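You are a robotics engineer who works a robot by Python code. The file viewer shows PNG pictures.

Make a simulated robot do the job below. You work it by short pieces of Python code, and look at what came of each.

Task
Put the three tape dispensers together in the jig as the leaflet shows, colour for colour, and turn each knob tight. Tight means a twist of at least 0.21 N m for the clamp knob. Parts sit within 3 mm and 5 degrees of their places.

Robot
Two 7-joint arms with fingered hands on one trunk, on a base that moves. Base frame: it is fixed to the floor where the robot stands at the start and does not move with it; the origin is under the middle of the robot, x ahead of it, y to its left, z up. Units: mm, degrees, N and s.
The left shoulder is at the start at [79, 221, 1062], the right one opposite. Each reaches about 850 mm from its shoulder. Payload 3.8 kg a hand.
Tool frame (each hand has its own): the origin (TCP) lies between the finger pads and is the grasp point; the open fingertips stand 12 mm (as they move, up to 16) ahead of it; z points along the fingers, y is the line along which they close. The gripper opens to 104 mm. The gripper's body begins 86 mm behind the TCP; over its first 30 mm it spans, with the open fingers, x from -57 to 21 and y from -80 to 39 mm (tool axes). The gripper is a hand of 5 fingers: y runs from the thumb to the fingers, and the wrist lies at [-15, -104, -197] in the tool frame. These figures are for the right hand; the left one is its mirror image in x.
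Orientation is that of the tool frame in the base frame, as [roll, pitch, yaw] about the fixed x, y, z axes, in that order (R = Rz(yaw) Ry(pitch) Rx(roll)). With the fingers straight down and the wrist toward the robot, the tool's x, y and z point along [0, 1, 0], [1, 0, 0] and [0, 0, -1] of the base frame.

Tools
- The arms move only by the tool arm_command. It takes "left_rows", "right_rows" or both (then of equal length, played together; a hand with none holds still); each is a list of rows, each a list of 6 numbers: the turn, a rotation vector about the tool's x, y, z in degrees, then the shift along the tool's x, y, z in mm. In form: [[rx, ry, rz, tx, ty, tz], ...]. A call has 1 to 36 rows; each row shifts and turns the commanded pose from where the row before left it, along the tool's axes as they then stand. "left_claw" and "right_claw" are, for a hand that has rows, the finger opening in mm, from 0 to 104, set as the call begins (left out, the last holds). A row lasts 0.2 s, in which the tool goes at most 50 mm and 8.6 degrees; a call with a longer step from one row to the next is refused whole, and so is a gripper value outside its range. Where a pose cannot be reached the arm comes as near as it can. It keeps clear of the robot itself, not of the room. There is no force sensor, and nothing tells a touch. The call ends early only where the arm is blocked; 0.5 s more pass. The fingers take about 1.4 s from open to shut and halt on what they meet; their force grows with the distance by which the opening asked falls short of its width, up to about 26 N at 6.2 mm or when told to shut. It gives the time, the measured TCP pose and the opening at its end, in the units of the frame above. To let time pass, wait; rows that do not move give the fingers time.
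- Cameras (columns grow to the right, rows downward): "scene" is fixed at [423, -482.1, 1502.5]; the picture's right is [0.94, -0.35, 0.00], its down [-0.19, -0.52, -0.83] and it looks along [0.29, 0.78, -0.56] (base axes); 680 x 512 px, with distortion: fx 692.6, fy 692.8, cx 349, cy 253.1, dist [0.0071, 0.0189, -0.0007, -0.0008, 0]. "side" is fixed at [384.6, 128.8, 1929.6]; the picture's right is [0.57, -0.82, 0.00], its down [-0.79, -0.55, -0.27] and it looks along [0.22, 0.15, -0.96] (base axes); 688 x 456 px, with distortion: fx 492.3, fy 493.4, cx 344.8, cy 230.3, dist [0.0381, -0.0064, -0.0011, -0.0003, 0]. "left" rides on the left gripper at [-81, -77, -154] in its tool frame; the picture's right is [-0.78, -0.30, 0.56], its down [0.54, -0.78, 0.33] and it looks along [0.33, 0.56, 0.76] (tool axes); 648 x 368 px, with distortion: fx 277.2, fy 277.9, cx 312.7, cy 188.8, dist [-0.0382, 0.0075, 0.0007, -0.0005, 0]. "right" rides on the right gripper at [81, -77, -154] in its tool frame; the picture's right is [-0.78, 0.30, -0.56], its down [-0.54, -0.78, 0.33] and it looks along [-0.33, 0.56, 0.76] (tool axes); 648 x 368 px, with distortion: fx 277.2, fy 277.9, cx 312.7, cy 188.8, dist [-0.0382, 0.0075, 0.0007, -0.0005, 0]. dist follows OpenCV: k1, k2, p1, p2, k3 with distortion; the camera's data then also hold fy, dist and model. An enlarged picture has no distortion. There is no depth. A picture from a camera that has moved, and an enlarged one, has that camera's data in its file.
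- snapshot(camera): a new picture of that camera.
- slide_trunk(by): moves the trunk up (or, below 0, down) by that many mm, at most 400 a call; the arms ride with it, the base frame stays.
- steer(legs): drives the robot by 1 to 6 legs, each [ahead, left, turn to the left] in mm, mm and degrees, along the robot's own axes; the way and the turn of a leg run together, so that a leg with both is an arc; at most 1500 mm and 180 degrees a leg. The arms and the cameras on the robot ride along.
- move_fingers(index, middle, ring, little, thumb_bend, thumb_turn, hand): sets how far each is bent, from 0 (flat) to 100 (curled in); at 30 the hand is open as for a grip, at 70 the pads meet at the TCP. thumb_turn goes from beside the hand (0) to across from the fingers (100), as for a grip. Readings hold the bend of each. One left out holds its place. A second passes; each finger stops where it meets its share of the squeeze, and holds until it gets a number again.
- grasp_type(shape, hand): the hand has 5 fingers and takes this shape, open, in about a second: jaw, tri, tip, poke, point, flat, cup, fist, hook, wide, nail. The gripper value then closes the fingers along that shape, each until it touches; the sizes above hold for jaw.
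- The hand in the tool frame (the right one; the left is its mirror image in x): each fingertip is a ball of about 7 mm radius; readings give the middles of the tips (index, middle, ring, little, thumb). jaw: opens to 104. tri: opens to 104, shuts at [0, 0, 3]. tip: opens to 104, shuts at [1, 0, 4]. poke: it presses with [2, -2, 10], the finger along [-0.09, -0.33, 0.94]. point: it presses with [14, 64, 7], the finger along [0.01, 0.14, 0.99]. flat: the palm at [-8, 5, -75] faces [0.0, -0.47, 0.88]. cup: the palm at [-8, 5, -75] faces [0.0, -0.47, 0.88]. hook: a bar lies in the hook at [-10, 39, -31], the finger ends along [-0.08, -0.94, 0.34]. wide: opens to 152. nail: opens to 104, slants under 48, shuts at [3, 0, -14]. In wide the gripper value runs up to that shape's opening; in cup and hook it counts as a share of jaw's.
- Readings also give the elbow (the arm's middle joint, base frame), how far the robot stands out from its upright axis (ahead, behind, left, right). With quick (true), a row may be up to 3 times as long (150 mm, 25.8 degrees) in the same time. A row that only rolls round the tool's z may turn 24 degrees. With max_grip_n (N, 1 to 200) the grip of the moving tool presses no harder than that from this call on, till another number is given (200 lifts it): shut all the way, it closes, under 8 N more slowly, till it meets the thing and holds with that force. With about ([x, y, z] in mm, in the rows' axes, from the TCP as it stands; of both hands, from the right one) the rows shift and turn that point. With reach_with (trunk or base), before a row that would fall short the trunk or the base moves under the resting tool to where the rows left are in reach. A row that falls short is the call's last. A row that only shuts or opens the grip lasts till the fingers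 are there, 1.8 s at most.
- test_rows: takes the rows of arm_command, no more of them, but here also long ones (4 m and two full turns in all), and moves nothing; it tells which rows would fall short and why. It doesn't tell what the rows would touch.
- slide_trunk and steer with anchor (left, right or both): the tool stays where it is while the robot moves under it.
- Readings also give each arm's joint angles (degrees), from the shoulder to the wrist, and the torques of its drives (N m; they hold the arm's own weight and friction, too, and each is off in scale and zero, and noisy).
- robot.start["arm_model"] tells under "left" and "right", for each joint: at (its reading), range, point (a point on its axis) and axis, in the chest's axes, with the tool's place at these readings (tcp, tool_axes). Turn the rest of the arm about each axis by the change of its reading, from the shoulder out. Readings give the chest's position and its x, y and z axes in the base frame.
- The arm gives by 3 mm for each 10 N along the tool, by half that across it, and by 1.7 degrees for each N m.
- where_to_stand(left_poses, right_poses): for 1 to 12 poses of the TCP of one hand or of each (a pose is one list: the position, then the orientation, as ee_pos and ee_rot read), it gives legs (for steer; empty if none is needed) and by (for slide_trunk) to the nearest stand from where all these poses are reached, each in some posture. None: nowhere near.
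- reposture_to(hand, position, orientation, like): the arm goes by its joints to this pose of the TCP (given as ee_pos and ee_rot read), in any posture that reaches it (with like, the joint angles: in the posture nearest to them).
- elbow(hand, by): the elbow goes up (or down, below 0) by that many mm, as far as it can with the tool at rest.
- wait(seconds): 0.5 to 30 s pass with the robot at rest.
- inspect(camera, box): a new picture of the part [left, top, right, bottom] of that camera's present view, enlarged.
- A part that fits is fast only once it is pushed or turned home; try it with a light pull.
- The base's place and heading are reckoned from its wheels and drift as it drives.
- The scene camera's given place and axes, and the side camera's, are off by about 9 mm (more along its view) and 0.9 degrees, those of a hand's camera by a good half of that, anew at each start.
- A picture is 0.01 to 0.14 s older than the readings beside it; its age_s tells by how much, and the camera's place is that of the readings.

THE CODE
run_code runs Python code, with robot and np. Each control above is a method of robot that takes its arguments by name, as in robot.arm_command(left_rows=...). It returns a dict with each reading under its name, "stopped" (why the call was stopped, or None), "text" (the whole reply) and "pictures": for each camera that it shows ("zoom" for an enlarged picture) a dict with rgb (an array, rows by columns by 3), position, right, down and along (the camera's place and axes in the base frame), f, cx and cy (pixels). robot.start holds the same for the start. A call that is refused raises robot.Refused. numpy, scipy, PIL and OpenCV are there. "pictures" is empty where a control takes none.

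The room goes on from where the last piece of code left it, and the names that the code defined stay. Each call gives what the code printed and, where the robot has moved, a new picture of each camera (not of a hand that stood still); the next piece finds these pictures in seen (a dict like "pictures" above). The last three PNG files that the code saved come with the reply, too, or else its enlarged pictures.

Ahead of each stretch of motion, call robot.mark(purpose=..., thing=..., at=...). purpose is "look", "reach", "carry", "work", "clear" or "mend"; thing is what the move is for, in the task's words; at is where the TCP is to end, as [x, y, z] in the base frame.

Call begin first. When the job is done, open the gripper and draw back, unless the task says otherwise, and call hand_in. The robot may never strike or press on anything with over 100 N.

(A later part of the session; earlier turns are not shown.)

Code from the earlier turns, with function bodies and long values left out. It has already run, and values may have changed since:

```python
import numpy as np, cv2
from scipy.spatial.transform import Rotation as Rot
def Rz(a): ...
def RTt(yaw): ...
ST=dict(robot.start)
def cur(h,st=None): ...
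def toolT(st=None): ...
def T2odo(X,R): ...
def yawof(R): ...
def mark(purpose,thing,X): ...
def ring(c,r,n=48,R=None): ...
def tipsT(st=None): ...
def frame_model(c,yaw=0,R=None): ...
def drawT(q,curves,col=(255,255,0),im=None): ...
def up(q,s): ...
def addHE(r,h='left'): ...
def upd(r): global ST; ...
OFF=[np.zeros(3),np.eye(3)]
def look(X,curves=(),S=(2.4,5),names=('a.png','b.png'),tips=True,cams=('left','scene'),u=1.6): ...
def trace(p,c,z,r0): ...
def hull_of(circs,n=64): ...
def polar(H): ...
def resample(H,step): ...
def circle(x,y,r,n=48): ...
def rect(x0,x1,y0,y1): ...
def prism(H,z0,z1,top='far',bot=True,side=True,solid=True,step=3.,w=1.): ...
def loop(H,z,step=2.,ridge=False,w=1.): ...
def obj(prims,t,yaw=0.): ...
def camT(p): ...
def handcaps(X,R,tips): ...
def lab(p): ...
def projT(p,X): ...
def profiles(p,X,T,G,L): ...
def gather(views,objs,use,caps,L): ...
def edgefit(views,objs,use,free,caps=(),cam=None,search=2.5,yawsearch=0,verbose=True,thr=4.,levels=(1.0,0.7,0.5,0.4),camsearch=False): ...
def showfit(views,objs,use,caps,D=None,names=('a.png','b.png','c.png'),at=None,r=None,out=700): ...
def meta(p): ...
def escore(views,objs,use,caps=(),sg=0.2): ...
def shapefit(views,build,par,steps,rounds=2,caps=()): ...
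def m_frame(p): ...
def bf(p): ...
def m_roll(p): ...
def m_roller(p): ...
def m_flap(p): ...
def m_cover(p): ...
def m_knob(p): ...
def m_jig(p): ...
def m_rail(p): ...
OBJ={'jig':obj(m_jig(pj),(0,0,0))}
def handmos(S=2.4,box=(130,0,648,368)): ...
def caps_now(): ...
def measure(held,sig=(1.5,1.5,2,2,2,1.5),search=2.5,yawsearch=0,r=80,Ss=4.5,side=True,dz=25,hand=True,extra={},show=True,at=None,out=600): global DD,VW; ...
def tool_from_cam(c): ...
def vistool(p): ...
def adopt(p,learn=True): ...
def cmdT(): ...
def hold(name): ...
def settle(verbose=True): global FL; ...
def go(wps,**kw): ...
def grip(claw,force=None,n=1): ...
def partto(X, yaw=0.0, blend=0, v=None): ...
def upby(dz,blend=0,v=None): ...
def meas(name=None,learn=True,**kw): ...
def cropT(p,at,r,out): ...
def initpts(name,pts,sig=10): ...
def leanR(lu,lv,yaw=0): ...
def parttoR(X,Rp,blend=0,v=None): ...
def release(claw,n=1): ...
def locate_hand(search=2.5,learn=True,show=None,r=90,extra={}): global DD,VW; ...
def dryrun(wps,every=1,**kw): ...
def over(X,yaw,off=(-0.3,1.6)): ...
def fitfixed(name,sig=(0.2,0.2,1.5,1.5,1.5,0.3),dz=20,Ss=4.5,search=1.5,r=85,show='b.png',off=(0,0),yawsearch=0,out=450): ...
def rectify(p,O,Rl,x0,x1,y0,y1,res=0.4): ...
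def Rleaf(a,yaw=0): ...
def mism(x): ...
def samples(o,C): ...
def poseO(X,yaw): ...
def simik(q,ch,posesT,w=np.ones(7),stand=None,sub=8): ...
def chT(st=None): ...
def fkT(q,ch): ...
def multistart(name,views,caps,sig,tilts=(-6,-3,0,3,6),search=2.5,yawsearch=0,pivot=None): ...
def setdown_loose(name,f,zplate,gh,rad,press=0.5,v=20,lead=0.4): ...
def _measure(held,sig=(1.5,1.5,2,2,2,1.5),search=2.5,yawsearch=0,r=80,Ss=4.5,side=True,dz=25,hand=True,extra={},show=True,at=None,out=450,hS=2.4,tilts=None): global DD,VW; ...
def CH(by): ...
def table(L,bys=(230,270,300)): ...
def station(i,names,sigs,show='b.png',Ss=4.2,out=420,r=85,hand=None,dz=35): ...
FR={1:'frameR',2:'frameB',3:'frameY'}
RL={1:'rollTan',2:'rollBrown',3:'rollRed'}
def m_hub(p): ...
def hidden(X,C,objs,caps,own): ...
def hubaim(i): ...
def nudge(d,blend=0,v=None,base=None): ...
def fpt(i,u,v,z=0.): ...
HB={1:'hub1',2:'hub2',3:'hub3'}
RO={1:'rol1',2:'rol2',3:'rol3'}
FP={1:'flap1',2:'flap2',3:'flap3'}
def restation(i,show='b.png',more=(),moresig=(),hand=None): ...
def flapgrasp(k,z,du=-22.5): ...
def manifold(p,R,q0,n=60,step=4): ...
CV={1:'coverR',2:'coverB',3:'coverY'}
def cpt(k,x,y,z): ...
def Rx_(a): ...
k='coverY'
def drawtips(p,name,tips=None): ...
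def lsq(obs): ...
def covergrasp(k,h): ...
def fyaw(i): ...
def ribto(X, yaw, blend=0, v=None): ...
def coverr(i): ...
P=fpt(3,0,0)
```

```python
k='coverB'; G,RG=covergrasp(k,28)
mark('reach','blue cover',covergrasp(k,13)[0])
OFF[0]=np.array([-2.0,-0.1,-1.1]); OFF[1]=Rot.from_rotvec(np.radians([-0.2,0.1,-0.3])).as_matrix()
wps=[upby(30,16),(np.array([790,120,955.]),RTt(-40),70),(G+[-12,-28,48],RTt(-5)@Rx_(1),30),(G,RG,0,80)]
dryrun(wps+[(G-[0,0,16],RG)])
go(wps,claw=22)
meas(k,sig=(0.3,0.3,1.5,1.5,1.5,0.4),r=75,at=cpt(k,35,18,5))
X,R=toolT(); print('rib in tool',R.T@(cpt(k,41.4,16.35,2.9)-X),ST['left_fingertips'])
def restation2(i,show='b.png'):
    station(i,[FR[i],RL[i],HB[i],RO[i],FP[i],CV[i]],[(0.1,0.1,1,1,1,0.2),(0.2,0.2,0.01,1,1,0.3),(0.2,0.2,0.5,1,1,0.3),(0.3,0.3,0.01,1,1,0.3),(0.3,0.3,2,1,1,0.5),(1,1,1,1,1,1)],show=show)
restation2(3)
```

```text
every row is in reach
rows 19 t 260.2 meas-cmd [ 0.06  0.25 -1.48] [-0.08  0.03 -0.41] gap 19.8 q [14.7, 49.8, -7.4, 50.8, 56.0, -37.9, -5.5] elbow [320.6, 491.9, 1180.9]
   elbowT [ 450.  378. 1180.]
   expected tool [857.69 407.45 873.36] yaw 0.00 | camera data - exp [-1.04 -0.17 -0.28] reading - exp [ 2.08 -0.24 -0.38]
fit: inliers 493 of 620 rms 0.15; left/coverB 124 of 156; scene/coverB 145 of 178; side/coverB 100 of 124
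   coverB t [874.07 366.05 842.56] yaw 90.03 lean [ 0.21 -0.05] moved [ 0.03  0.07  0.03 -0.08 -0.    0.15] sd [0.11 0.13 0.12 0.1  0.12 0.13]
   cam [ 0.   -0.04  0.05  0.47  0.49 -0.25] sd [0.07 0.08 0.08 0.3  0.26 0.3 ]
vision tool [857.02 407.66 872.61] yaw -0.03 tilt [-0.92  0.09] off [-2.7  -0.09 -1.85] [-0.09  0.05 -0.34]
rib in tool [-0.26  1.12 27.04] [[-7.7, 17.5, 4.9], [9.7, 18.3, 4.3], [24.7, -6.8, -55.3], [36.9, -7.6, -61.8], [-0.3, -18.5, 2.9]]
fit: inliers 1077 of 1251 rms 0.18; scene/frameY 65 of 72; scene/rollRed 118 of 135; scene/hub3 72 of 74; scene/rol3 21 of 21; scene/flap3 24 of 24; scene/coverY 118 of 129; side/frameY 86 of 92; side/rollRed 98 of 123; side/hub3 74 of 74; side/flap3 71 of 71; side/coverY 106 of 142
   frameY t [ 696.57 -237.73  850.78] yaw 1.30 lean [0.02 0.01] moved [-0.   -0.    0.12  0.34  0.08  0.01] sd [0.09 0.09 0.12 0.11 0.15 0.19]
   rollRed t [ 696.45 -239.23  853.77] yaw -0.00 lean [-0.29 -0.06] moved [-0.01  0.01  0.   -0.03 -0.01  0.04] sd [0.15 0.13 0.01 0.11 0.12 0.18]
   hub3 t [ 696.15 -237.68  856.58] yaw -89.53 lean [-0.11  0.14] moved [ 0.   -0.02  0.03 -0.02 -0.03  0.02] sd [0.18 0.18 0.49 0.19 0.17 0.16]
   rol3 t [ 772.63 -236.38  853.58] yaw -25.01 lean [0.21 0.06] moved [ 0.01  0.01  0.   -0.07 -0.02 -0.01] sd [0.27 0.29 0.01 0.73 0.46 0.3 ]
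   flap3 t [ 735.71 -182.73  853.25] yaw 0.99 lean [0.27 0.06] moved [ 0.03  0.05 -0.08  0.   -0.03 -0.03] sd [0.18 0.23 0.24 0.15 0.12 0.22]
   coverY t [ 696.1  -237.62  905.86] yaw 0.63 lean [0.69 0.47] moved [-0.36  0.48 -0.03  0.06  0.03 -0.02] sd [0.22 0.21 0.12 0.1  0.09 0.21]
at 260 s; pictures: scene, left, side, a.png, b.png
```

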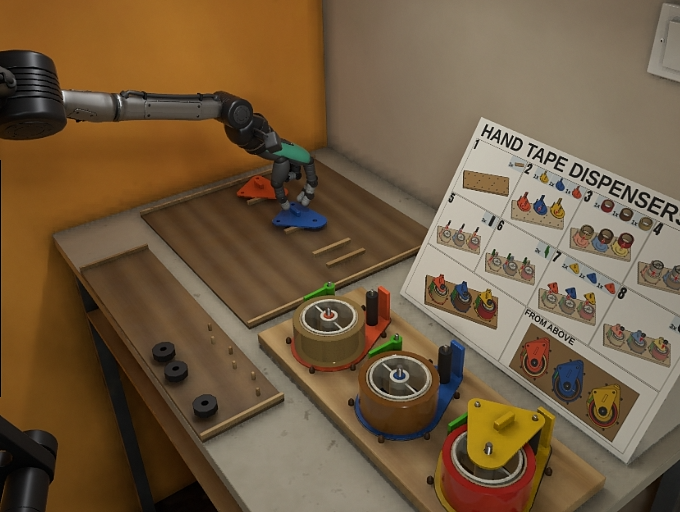

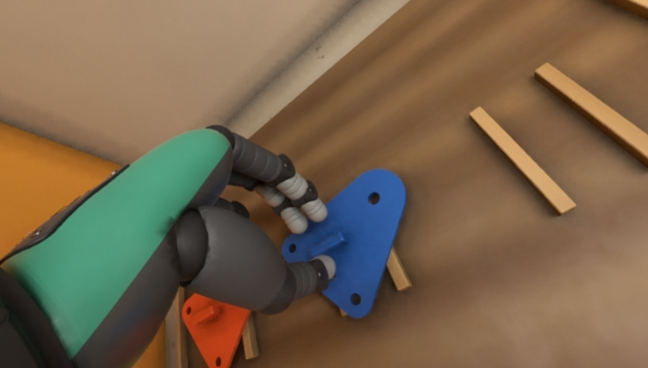

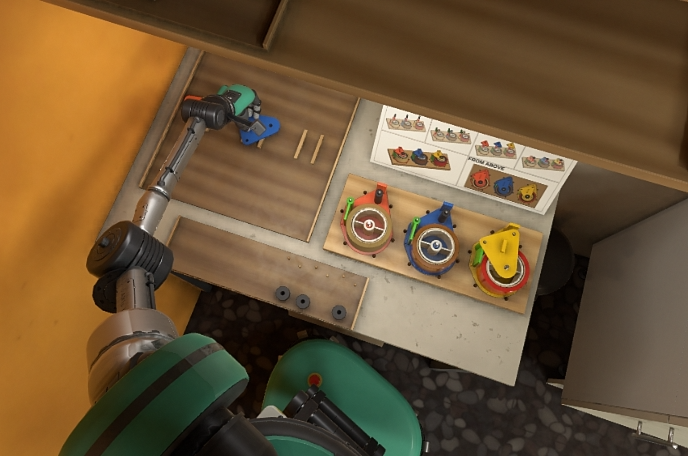

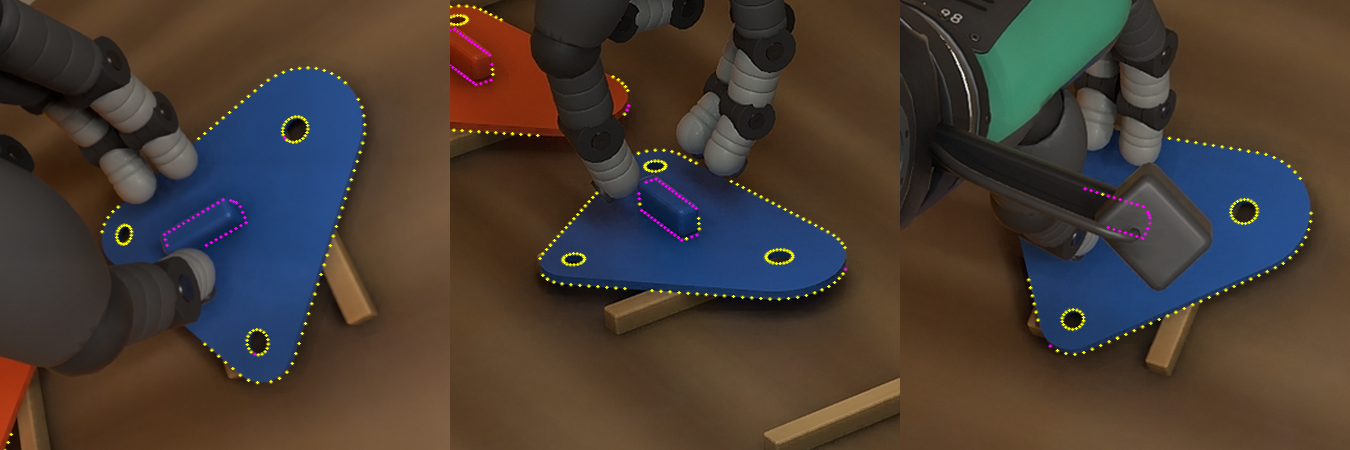

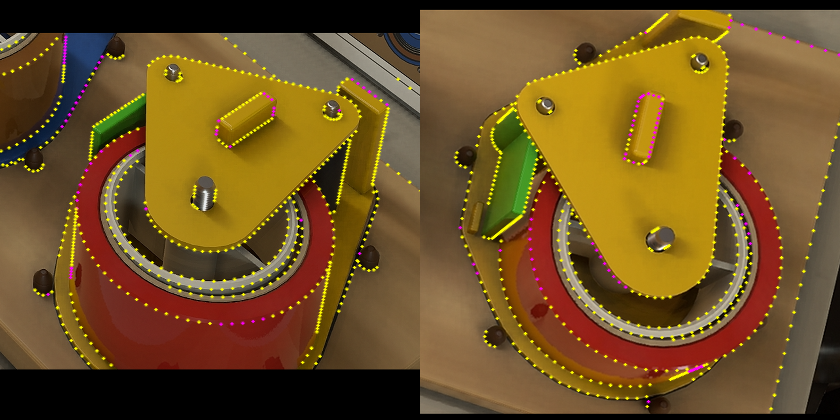

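```python
G,RG=covergrasp(k,13.1)
go([(G,RG,0,35)],claw=17)
meas(k,sig=(0.3,0.3,1,1,1,0.3),r=75,at=cpt(k,35,18,5))
X,R=toolT(); rib=R.T@(cpt(k,41.4,16.35,2.9)-X); print('rib in tool',rib)
if 12.55<rib[2]<13.5 and abs(rib[1])<2.5:
    grip(0,12)
    meas(k,sig=(2,2,3,2,2,1.0),r=75,at=cpt(k,35,18,5),yawsearch=4,search=3,tilts=(-2,0,2)); hold(k)
    X,R=toolT(); print('rib in tool',R.T@(cpt(k,41.4,16.35,2.9)-X),ST['left_fingertips'])
```

```text
rows 2 t 261.1 meas-cmd [-0.25 -0.3  -0.63] [ 0.16 -0.09 -0.48] gap 16.0 q [16.9, 48.0, -8.1, 46.7, 56.6, -36.3, -8.5] elbow [328.8, 483.4, 1175.2]
   elbowT [ 455.  368. 1174.]
   expected tool [857.59 407.44 858.66] yaw 0.03 | camera data - exp [-0.22 -0.42  1.17] reading - exp [ 2.29 -0.89  1.23]
fit: inliers 463 of 570 rms 0.14; left/coverB 129 of 148; scene/coverB 129 of 159; side/coverB 98 of 118
   coverB t [874.46 365.91 842.57] yaw 89.88 lean [ 0.22 -0.08] moved [ 0.03  0.   -0.14  0.39 -0.14  0.01] sd [0.11 0.13 0.13 0.1  0.12 0.13]
   cam [ 0.01 -0.01  0.03  0.31  0.54 -0.34] sd [0.08 0.09 0.08 0.29 0.28 0.3 ]
vision tool [857.88 407.21 859.09] yaw -0.02 tilt [-0.78  0.12] off [-2.35 -0.23 -1.42] [ 0.09 -0.13 -0.39]
rib in tool [ 0.1   0.51 13.49]
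gap 3.7 tips [[-8.5, 10.1, 4.9], [8.4, 8.1, 4.2]] [0.1, -9.3, 2.6] t 262.2
   expected tool [857.88 407.21 859.09] yaw -0.02 | camera data - exp [-0.51  0.13  0.87] reading - exp [ 2.02 -0.25  0.9 ]
fit: inliers 420 of 502 rms 0.15; left/coverB 109 of 122; scene/coverB 109 of 125; side/coverB 97 of 110
   coverB t [878.01 367.11 842.68] yaw 94.09 lean [ 0.55 -0.07] moved [ 0.08  0.02  0.06  0.48  0.67 -0.47] sd [0.19 0.17 0.16 0.11 0.13 0.15]
   cam [ 0.02 -0.01  0.01  0.33  0.56 -0.33] sd [0.08 0.09 0.09 0.29 0.28 0.31]
vision tool [857.94 407.59 859.3 ] yaw -0.03 tilt [-0.76  0.21] off [-2.41  0.16 -1.21] [ 0.18 -0.12 -0.4 ]
in hand [-40.53  20.32  16.2 ]
rib in tool [-0.41  1.02 13.47] [[-8.5, 10.1, 4.9], [8.4, 8.1, 4.2], [24.8, -7.8, -57.4], [36.1, -8.1, -64.1], [0.1, -9.3, 2.6]]
at 262 s; pictures: scene, left, side, a.png
```

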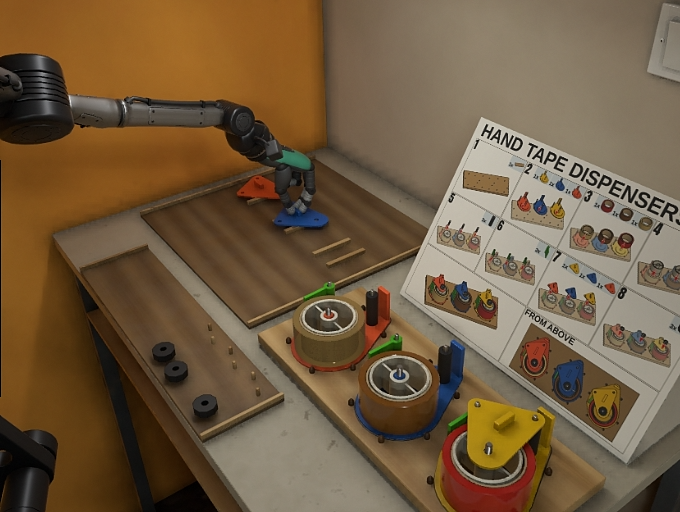

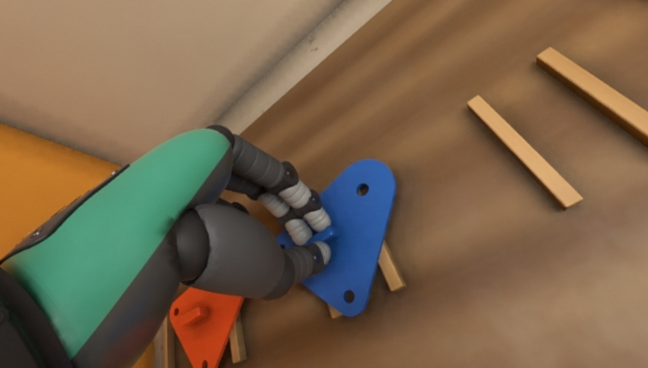

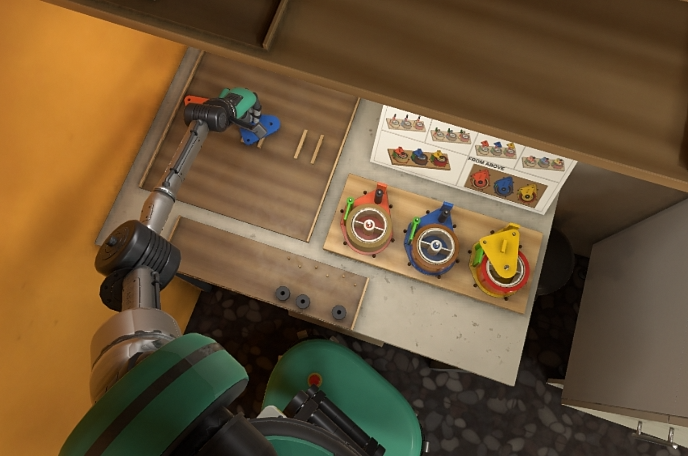

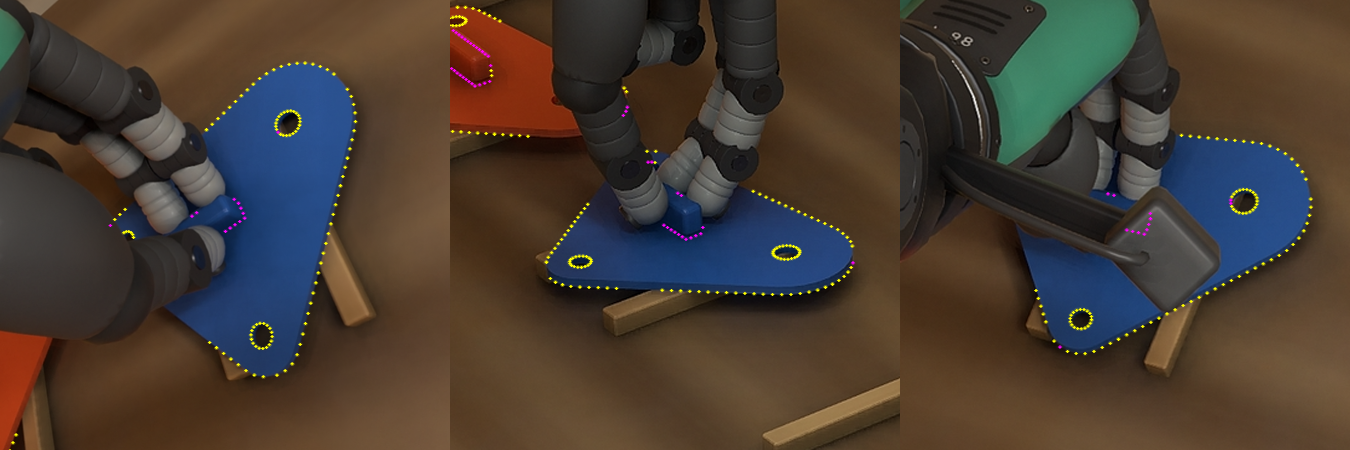

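```python
P=fpt(2,0,0)
mark('carry','blue cover',partto([P[0],P[1],905.7],fyaw(2))[0])
go([upby(22,0,50)])
meas(k,sig=(2,2,3,2,2,1.5),r=75,at=cpt(k,35,18,5),yawsearch=4,search=3,tilts=(-3,0,3))
X,R=toolT(); print('rib in tool',R.T@(cpt(k,41.4,16.35,2.9)-X),ST['left_fingertips'])
```

```text
rows 3 t 263.2 meas-cmd [ 0.05 -1.   -1.63] [ 0.26 -0.06 -0.48] gap 3.1 q [14.1, 50.6, -7.0, 52.5, 55.4, -38.9, -4.2] elbow [317.8, 496.5, 1186.1]
   elbowT [ 448.  384. 1185.]
   expected tool [857.94 407.59 881.3 ] yaw -0.03 | camera data - exp [-1.22 -0.26  0.05] reading - exp [ 2.03 -1.81 -0.41]
fit: inliers 435 of 512 rms 0.14; left/coverB 107 of 120; scene/coverB 113 of 126; side/coverB 90 of 104
   coverB t [877.65 367.05 864.47] yaw 92.99 lean [1.9 0.1] moved [ 0.08 -0.11 -0.2   0.22  0.25 -0.19] sd [0.2  0.17 0.17 0.11 0.13 0.14]
   cam [-0.01 -0.02  0.06  0.45  0.46 -0.33] sd [0.07 0.09 0.07 0.3  0.25 0.3 ]
vision tool [858.64 407.75 881.24] yaw 0.01 tilt [-0.81  0.16] off [-1.78  0.51 -1.27] [ 0.12 -0.09 -0.36]
in hand [-40.75  19.25  16.38]
rib in tool [-0.24  0.82 13.32] [[-8.7, 8.4, 4.5], [9.4, 7.7, 4.0], [24.7, -4.9, -65.1], [36.8, -6.4, -70.5], [0.1, -9.3, 2.6]]
at 263 s; pictures: scene, left, side, a.png
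```

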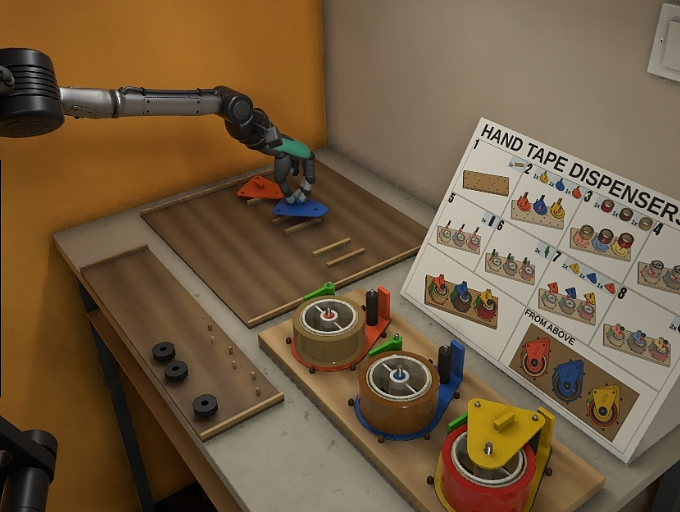

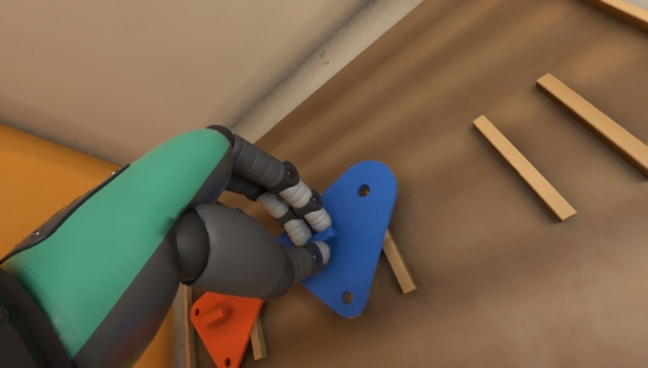

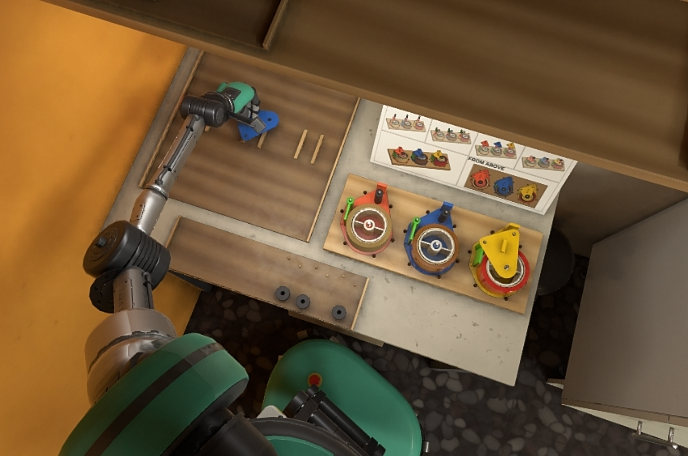

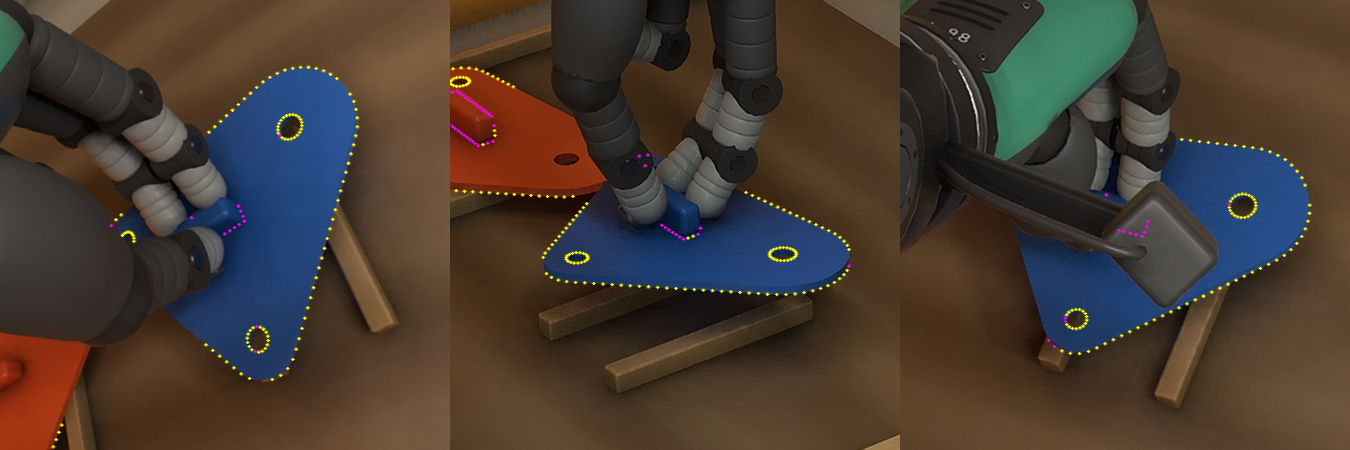

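```python
P=fpt(2,0,0); fy=fyaw(2); Q=fpt(2,41.4,16.35)
OFF[0]=np.array([-2.8,1.0,-1.8]); OFF[1]=Rot.from_rotvec(np.radians([-0.2,0.1,-0.15])).as_matrix()
wps=[ribto([835,360,935],85,40),ribto([770,150,945],35,60),ribto([Q[0]+2,Q[1]+22,943],fy+2,16),partto([P[0],P[1],924.5],fy,0,55)]
dryrun(wps+[partto([P[0],P[1],904.7],fy)])
go(wps)
meas(k,sig=(3,3,3,2,2,1.5),r=75,at=fpt(2,35,15,920),yawsearch=4,search=3,tilts=(-3,0,3))
print(coverr(2))
```

```text
every row is in reach
rows 16 t 266.8 meas-cmd [-1.73 -1.39 -0.81] [ 0.14 -0.06 -0.15] gap 3.8 q [36.9, 26.7, -36.7, 70.3, 70.9, -67.1, -57.1] elbow [412.8, 377.2, 1160.2]
   elbowT [ 506.  242. 1159.]
   expected tool [739.52 -69.87 940.7 ] yaw -93.31 | camera data - exp [-0.09  0.11  0.24] reading - exp [ 0.35 -2.59  0.99]
fit: inliers 2145 of 2571 rms 0.17; left/coverB 106 of 120; scene/coverB 102 of 113; side/coverB 75 of 104
   coverB t [698.32 -88.59 924.35] yaw 0.47 lean [-0.24 -0.39] moved [ 0.03 -0.01  0.04  0.04  0.02 -0.07] sd [0.19 0.18 0.12 0.09 0.07 0.12]
   cam [-0.03  0.03 -0.01  0.14  0.12 -0.13] sd [0.03 0.04 0.02 0.18 0.12 0.16]
vision tool [739.31 -70.86 941.19] yaw -93.39 tilt [ 0.35 -1.08] off [-2.72 -0.01 -1.31] [-0.13 -0.03 -0.22]
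in hand [-39.99  19.8   16.91]
[array([  0.54,  -1.54, 924.35]), array([  0.54,  -0.48, 924.67]), array([ -0.22,  -0.98, 924.89])]
at 267 s; pictures: scene, left, side, a.png
```

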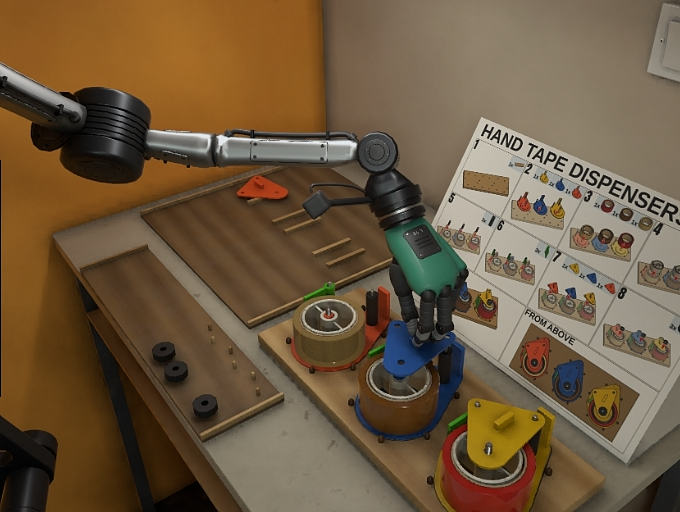

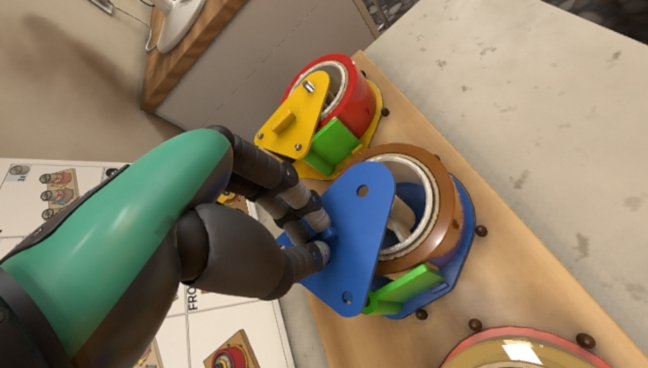

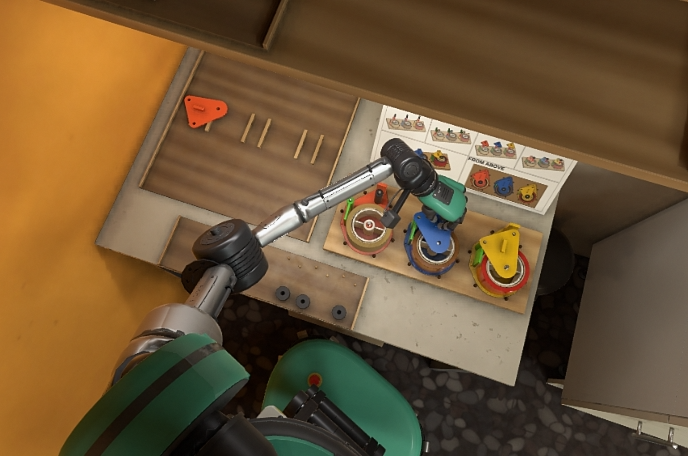

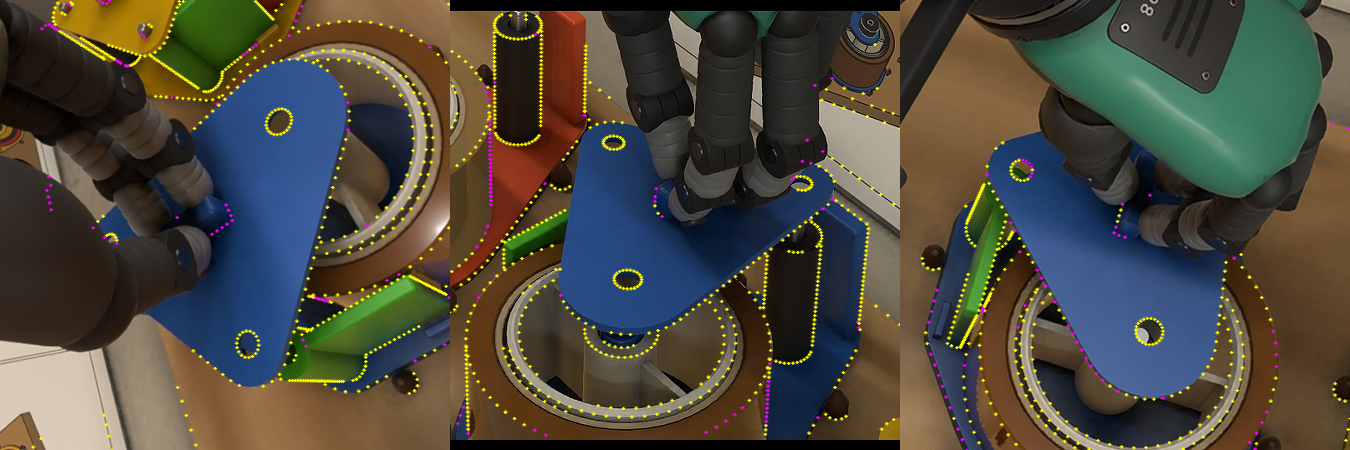

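```python
e=cpt(k,41.4,16.35,0)[:2]-Q[:2]; print(e)
tx=[Q[0]+0.1*e[0]-0.2,Q[1]+0.65*e[1]]
go([ribto([tx[0],tx[1],921],fy,0,18),ribto([tx[0],tx[1],914.7],fy,0,16)])
meas(k,sig=(1.5,1.5,2,1.5,1.5,2),r=75,at=fpt(2,35,15,914),extra={'frameB':(0.1,0.1,0.3,0.3,0.3,0.2)})
print(coverr(2))
```

```text
[ 0.31 -0.96]
rows 2 t 267.6 meas-cmd [-0.03 -1.51 -0.47] [-0.01 -0.31  0.05] gap 3.8 q [36.7, 26.1, -36.6, 68.3, 71.7, -66.5, -59.4] elbow [409.8, 374.7, 1156.8]
   elbowT [ 502.  241. 1156.]
   expected tool [738.91 -70.41 931.24] yaw -94.18 | camera data - exp [ 0.76 -0.58  0.91] reading - exp [ 2.16 -2.2   0.84]
fit: inliers 2108 of 2503 rms 0.17; left/frameB 22 of 32; left/coverB 105 of 116; scene/frameB 42 of 47; scene/coverB 130 of 140; side/frameB 9 of 21; side/coverB 73 of 99
   coverB t [698.14 -87.72 915.06] yaw -0.13 lean [-0.14  0.05] moved [-0.05 -0.14  0.2   0.53 -0.04  0.36] sd [0.19 0.18 0.11 0.09 0.07 0.12]
   frameB t [697.76 -87.07 850.44] yaw -0.35 lean [-0.03  0.09] moved [ 0.    0.   -0.03 -0.02 -0.02  0.  ] sd [0.1  0.1  0.15 0.19 0.16 0.19]
   cam [-0.05  0.03 -0.    0.11  0.17 -0.22] sd [0.03 0.05 0.02 0.17 0.12 0.16]
vision tool [739.37 -70.27 931.67] yaw -93.91 tilt [ 0.1 -1.5] off [-2.32  0.26 -0.88] [-0.16 -0.04  0.06]
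in hand [-40.    19.78  17.  ]
[array([  0.38,  -0.65, 915.06]), array([  0.38,  -0.35, 915.25]), array([  0.17,  -0.49, 915.11])]
at 268 s; pictures: scene, left, side, a.png
```

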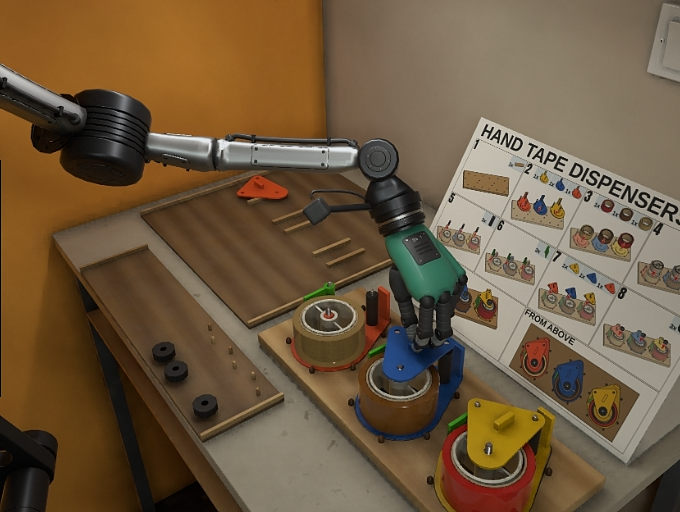

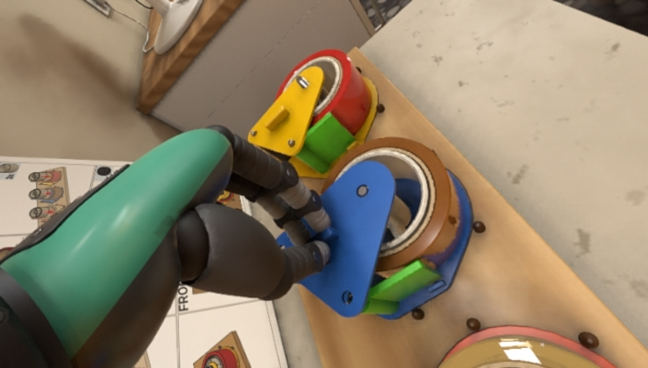

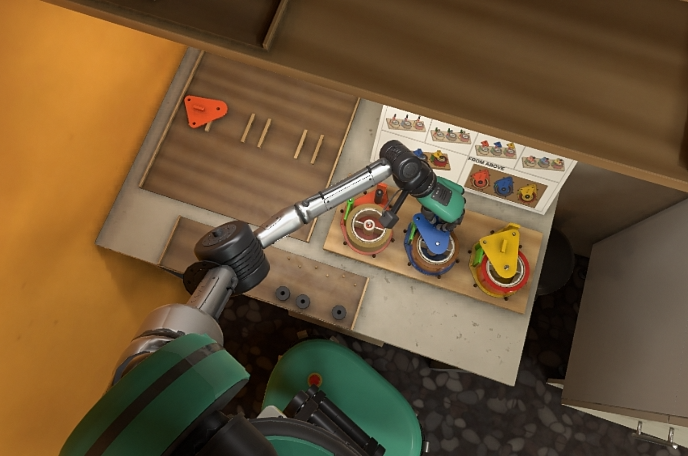

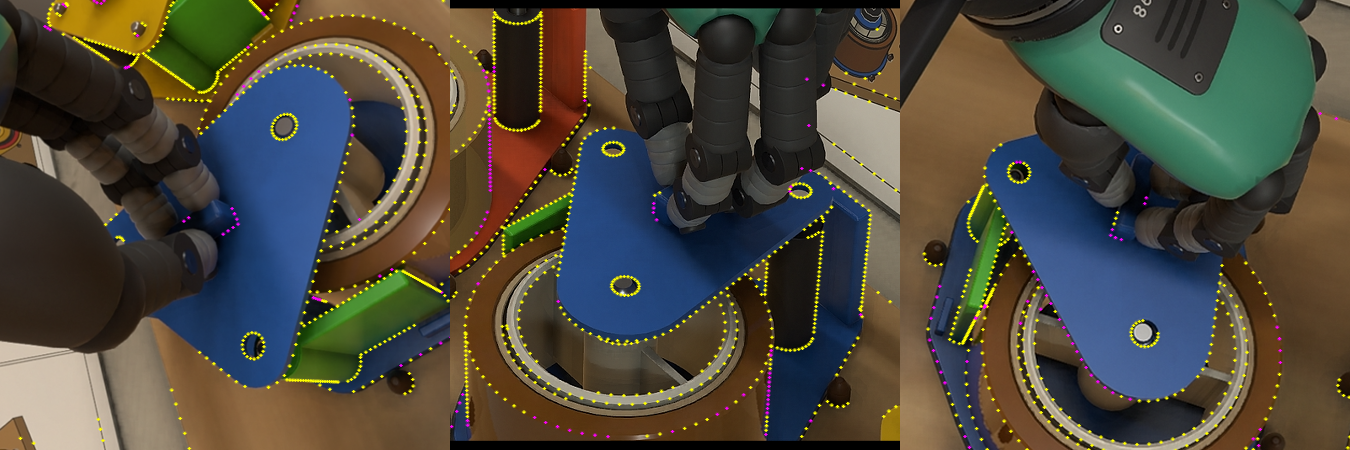

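```python
go([nudge([-0.25,0.25,-8.5],0,15)])
meas(k,sig=(1.5,1.5,2,1.5,1.5,2),r=75,at=fpt(2,35,15,910),extra={'frameB':(0.1,0.1,0.3,0.3,0.3,0.2)})
ce=coverr(2); print(ce)
if max(c[2] for c in ce)<908.3:
    mark('clear','blue cover',cmdT()[0])
    release(17)
    OBJ[k]['t'][2]=905.6; OBJ[k]['R']=Rz(fyaw(2))
    meas(k,sig=(1,1,1.5,1,1,1.5),r=75,at=fpt(2,35,15,908),extra={'frameB':(0.1,0.1,0.3,0.3,0.3,0.2)})
    print(coverr(2))
fitfixed('coverR',sig=(0.3,0.3,1.5,1.5,1.5,0.4),dz=3,r=75,off=(-16,40),show='b.png',Ss=6)
```

```text
rows 2 t 268.3 meas-cmd [-0.82  0.72 -1.27] [-0.01 -0.31  0.15] gap 3.8 q [36.4, 25.7, -36.6, 67.0, 71.8, -65.8, -60.6] elbow [412.0, 373.7, 1153.7]
   elbowT [ 504.  239. 1153.]
   expected tool [739.12 -70.02 923.17] yaw -93.91 | camera data - exp [ 0.89  0.95 -0.75] reading - exp [ 1.58  0.02 -0.39]
fit: inliers 1949 of 2368 rms 0.18; left/frameB 32 of 42; left/coverB 67 of 82; scene/frameB 53 of 61; scene/coverB 76 of 83; side/frameB 17 of 30; side/coverB 38 of 69
   coverB t [698.14 -86.36 906.17] yaw -0.31 lean [-0.33  0.23] moved [-0.18 -0.19 -0.18  0.25  1.11 -0.39] sd [0.24 0.25 0.16 0.12 0.09 0.13]
   frameB t [697.74 -87.02 850.45] yaw -0.35 lean [-0.03  0.09] moved [-0.01  0.    0.01 -0.01  0.05  0.01] sd [0.09 0.09 0.14 0.15 0.15 0.19]
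   cam [-0.02  0.02 -0.    0.07  0.1  -0.06] sd [0.03 0.05 0.02 0.17 0.11 0.17]
vision tool [739.45 -69.06 922.67] yaw -93.86 tilt [ 0.11 -1.53] off [-2.28  1.27 -1.38] [-0.18 -0.06  0.1 ]
in hand [-40.12  19.61  16.88]
[array([  0.39,   0.66, 906.17]), array([  0.39,   0.72, 906.61]), array([  0.35,   0.69, 906.18])]
gap 16.0 tips [[-8.6, 15.6, 4.4], [7.7, 15.5, 4.3]] [0.4, -15.8, 3.5] t 270.0
   expected tool [739.45 -69.06 922.67] yaw -93.86 | camera data - exp [ 0.62 -0.05 -0.4 ] reading - exp [ 1.34 -0.97 -0.09]
fit: inliers 1903 of 2381 rms 0.18; left/frameB 33 of 43; left/coverB 75 of 104; scene/frameB 47 of 61; scene/coverB 79 of 89; side/frameB 20 of 30; side/coverB 45 of 75
   coverB t [698.19 -86.42 905.51] yaw -0.51 lean [0.26 0.22] moved [-0.22  0.26 -0.17  0.05 -0.06 -0.09] sd [0.28 0.24 0.15 0.11 0.09 0.13]
   frameB t [697.76 -86.99 850.46] yaw -0.33 lean [-0.02  0.1 ] moved [-0.01  0.01  0.01  0.02  0.03  0.01] sd [0.09 0.09 0.14 0.14 0.14 0.19]
   cam [-0.02  0.03 -0.01  0.1   0.09 -0.06] sd [0.04 0.05 0.03 0.17 0.11 0.17]
vision tool [739.59 -69.13 922.51] yaw -93.91 tilt [ 0.15 -1.54] off [-2.12  1.24 -1.54] [-0.18 -0.1   0.05]
[array([  0.43,   0.56, 905.51]), array([  0.43,   0.32, 905.17]), array([  0.6 ,   0.44, 905.12])]
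fit: inliers 338 of 391 rms 0.10; scene/coverR 176 of 196; side/coverR 162 of 195
   coverR t [874.93 502.44 842.44] yaw 90.00 lean [0.17 0.02] moved [-0.02  0.17 -0.11  0.11  0.37 -0.19] sd [0.09 0.11 0.1  0.1  0.1  0.12]
at 270 s; pictures: scene, left, side, a.png, b.png
```

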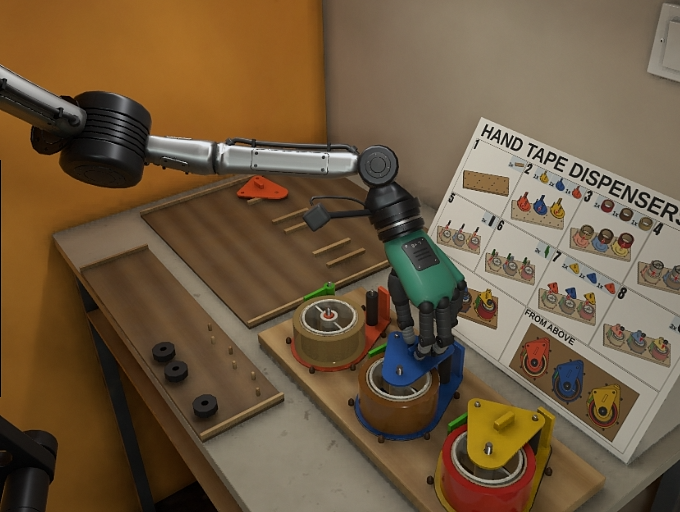

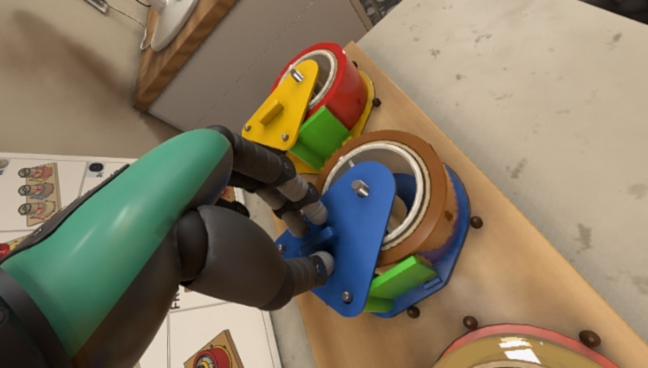

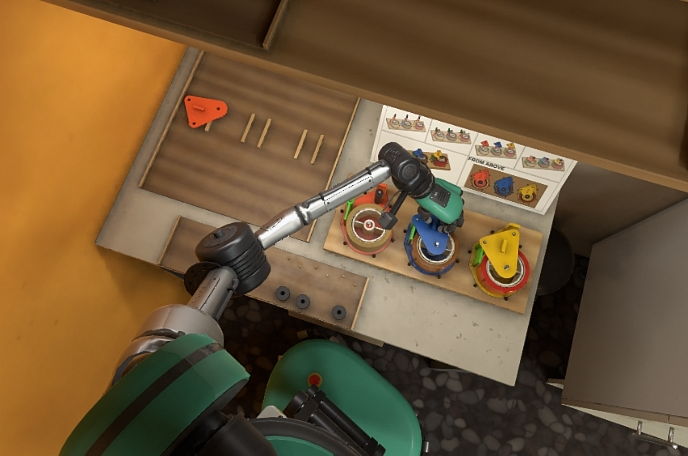

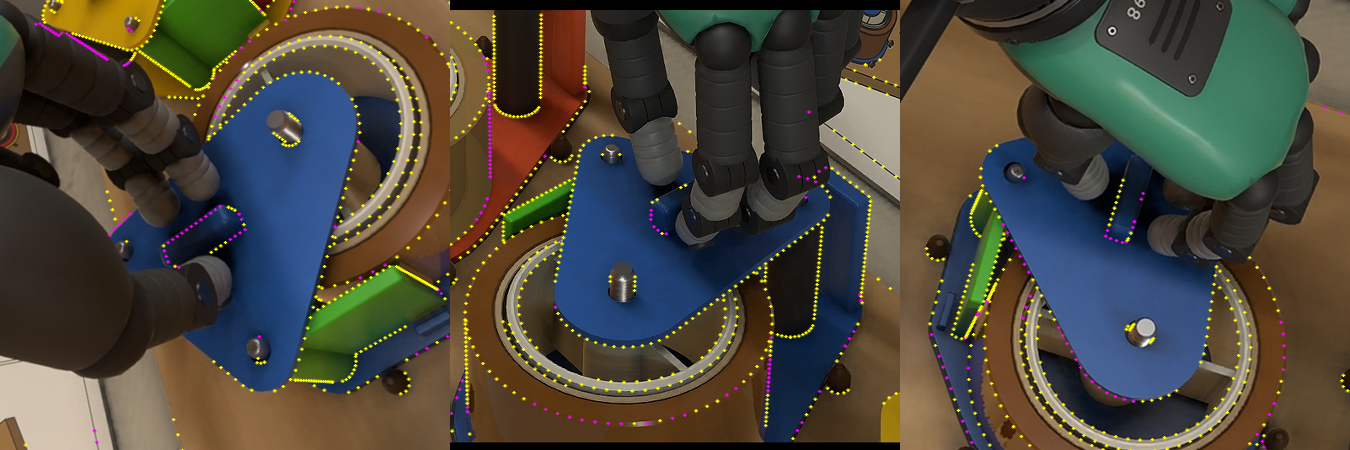

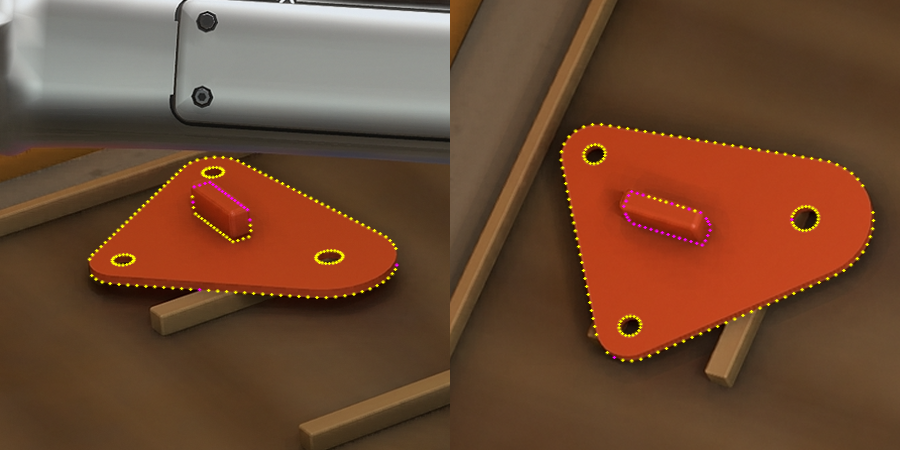

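```python
k='coverR'; G,RG=covergrasp(k,28)
mark('reach','red cover',covergrasp(k,13)[0])
OFF[0]=np.array([-2.3,0.0,-1.4]); OFF[1]=Rot.from_rotvec(np.radians([-0.1,0.05,-0.35])).as_matrix()
wps=[upby(30,16),(np.array([785,170,985.]),RTt(-45),70),(np.array([850,500,1020.]),RG)]
dryrun(wps)
go(wps,claw=22)
p0=cur('left')[0].copy(); c0=np.array(ST['chest position']); pr0=cur('right')[0].copy()
r=upd(robot.slide_trunk(by=-105,anchor='right'))
print(r['text'][:600])
print('left moved',cur('left')[0]-p0,'chest',np.array(ST['chest position'])-c0,'right',cur('right')[0]-pr0, ST['left_joint angles'])
```

```text
every row is in reach
rows 17 t 273.8 meas-cmd [ 0.78  0.24 -1.21] [ 0.09  0.11 -0.16] gap 21.4 q [4.7, 68.7, 3.1, 58.6, 73.6, -49.9, -10.2] elbow [285.8, 548.3, 1257.7]
   elbowT [ 432.  442. 1257.]
   expected tool [ 850.  500. 1020.] yaw -0.00 | camera data - exp [ 2.65 -0.59  0.04] reading - exp [ 3.02 -0.64  0.19]
time_s: 276.2
left_ee_pos: [672.8, 721.9, 917.3]
left_ee_rot: [-179.1, -0.2, 106.5]
left_finger_gap: 21.4
left_shape: tri
left_bend: [62.0, 62.0, 95.0, 96.0, 62.0, 100.0]
left_fingertips: [[-9.4, 18.0, 4.9], [8.7, 18.0, 3.7], [24.6, -7.1, -54.2], [36.2, -9.6, -60.9], [-0.3, -19.9, 3.5]]
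left_joint angles: [3.7, 60.9, 19.2, 62.5, 62.4, -57.2, -12.8]
left_joint torques: [6.88, 15.91, 6.34, 3.85, 0.03, 0.69, 0.06]
left_elbow: [289.3, 536.2, 1120.2]
right_ee_pos: [384.4, -326.7, 785.1]
right_ee_rot: [-149.6, -13.7, 12.1]
right_finger_gap: 103.8
right_shape: jaw
right_bend: [30.0, 30.0, 30.0, 30.0,
left moved [   2.68    0.24 -103.61] chest [  10.9   -1.5 -105.9] right [-0.2  0.1  0.5] [3.7, 60.9, 19.2, 62.5, 62.4, -57.2, -12.8]
at 276 s; pictures: scene, left, side
```

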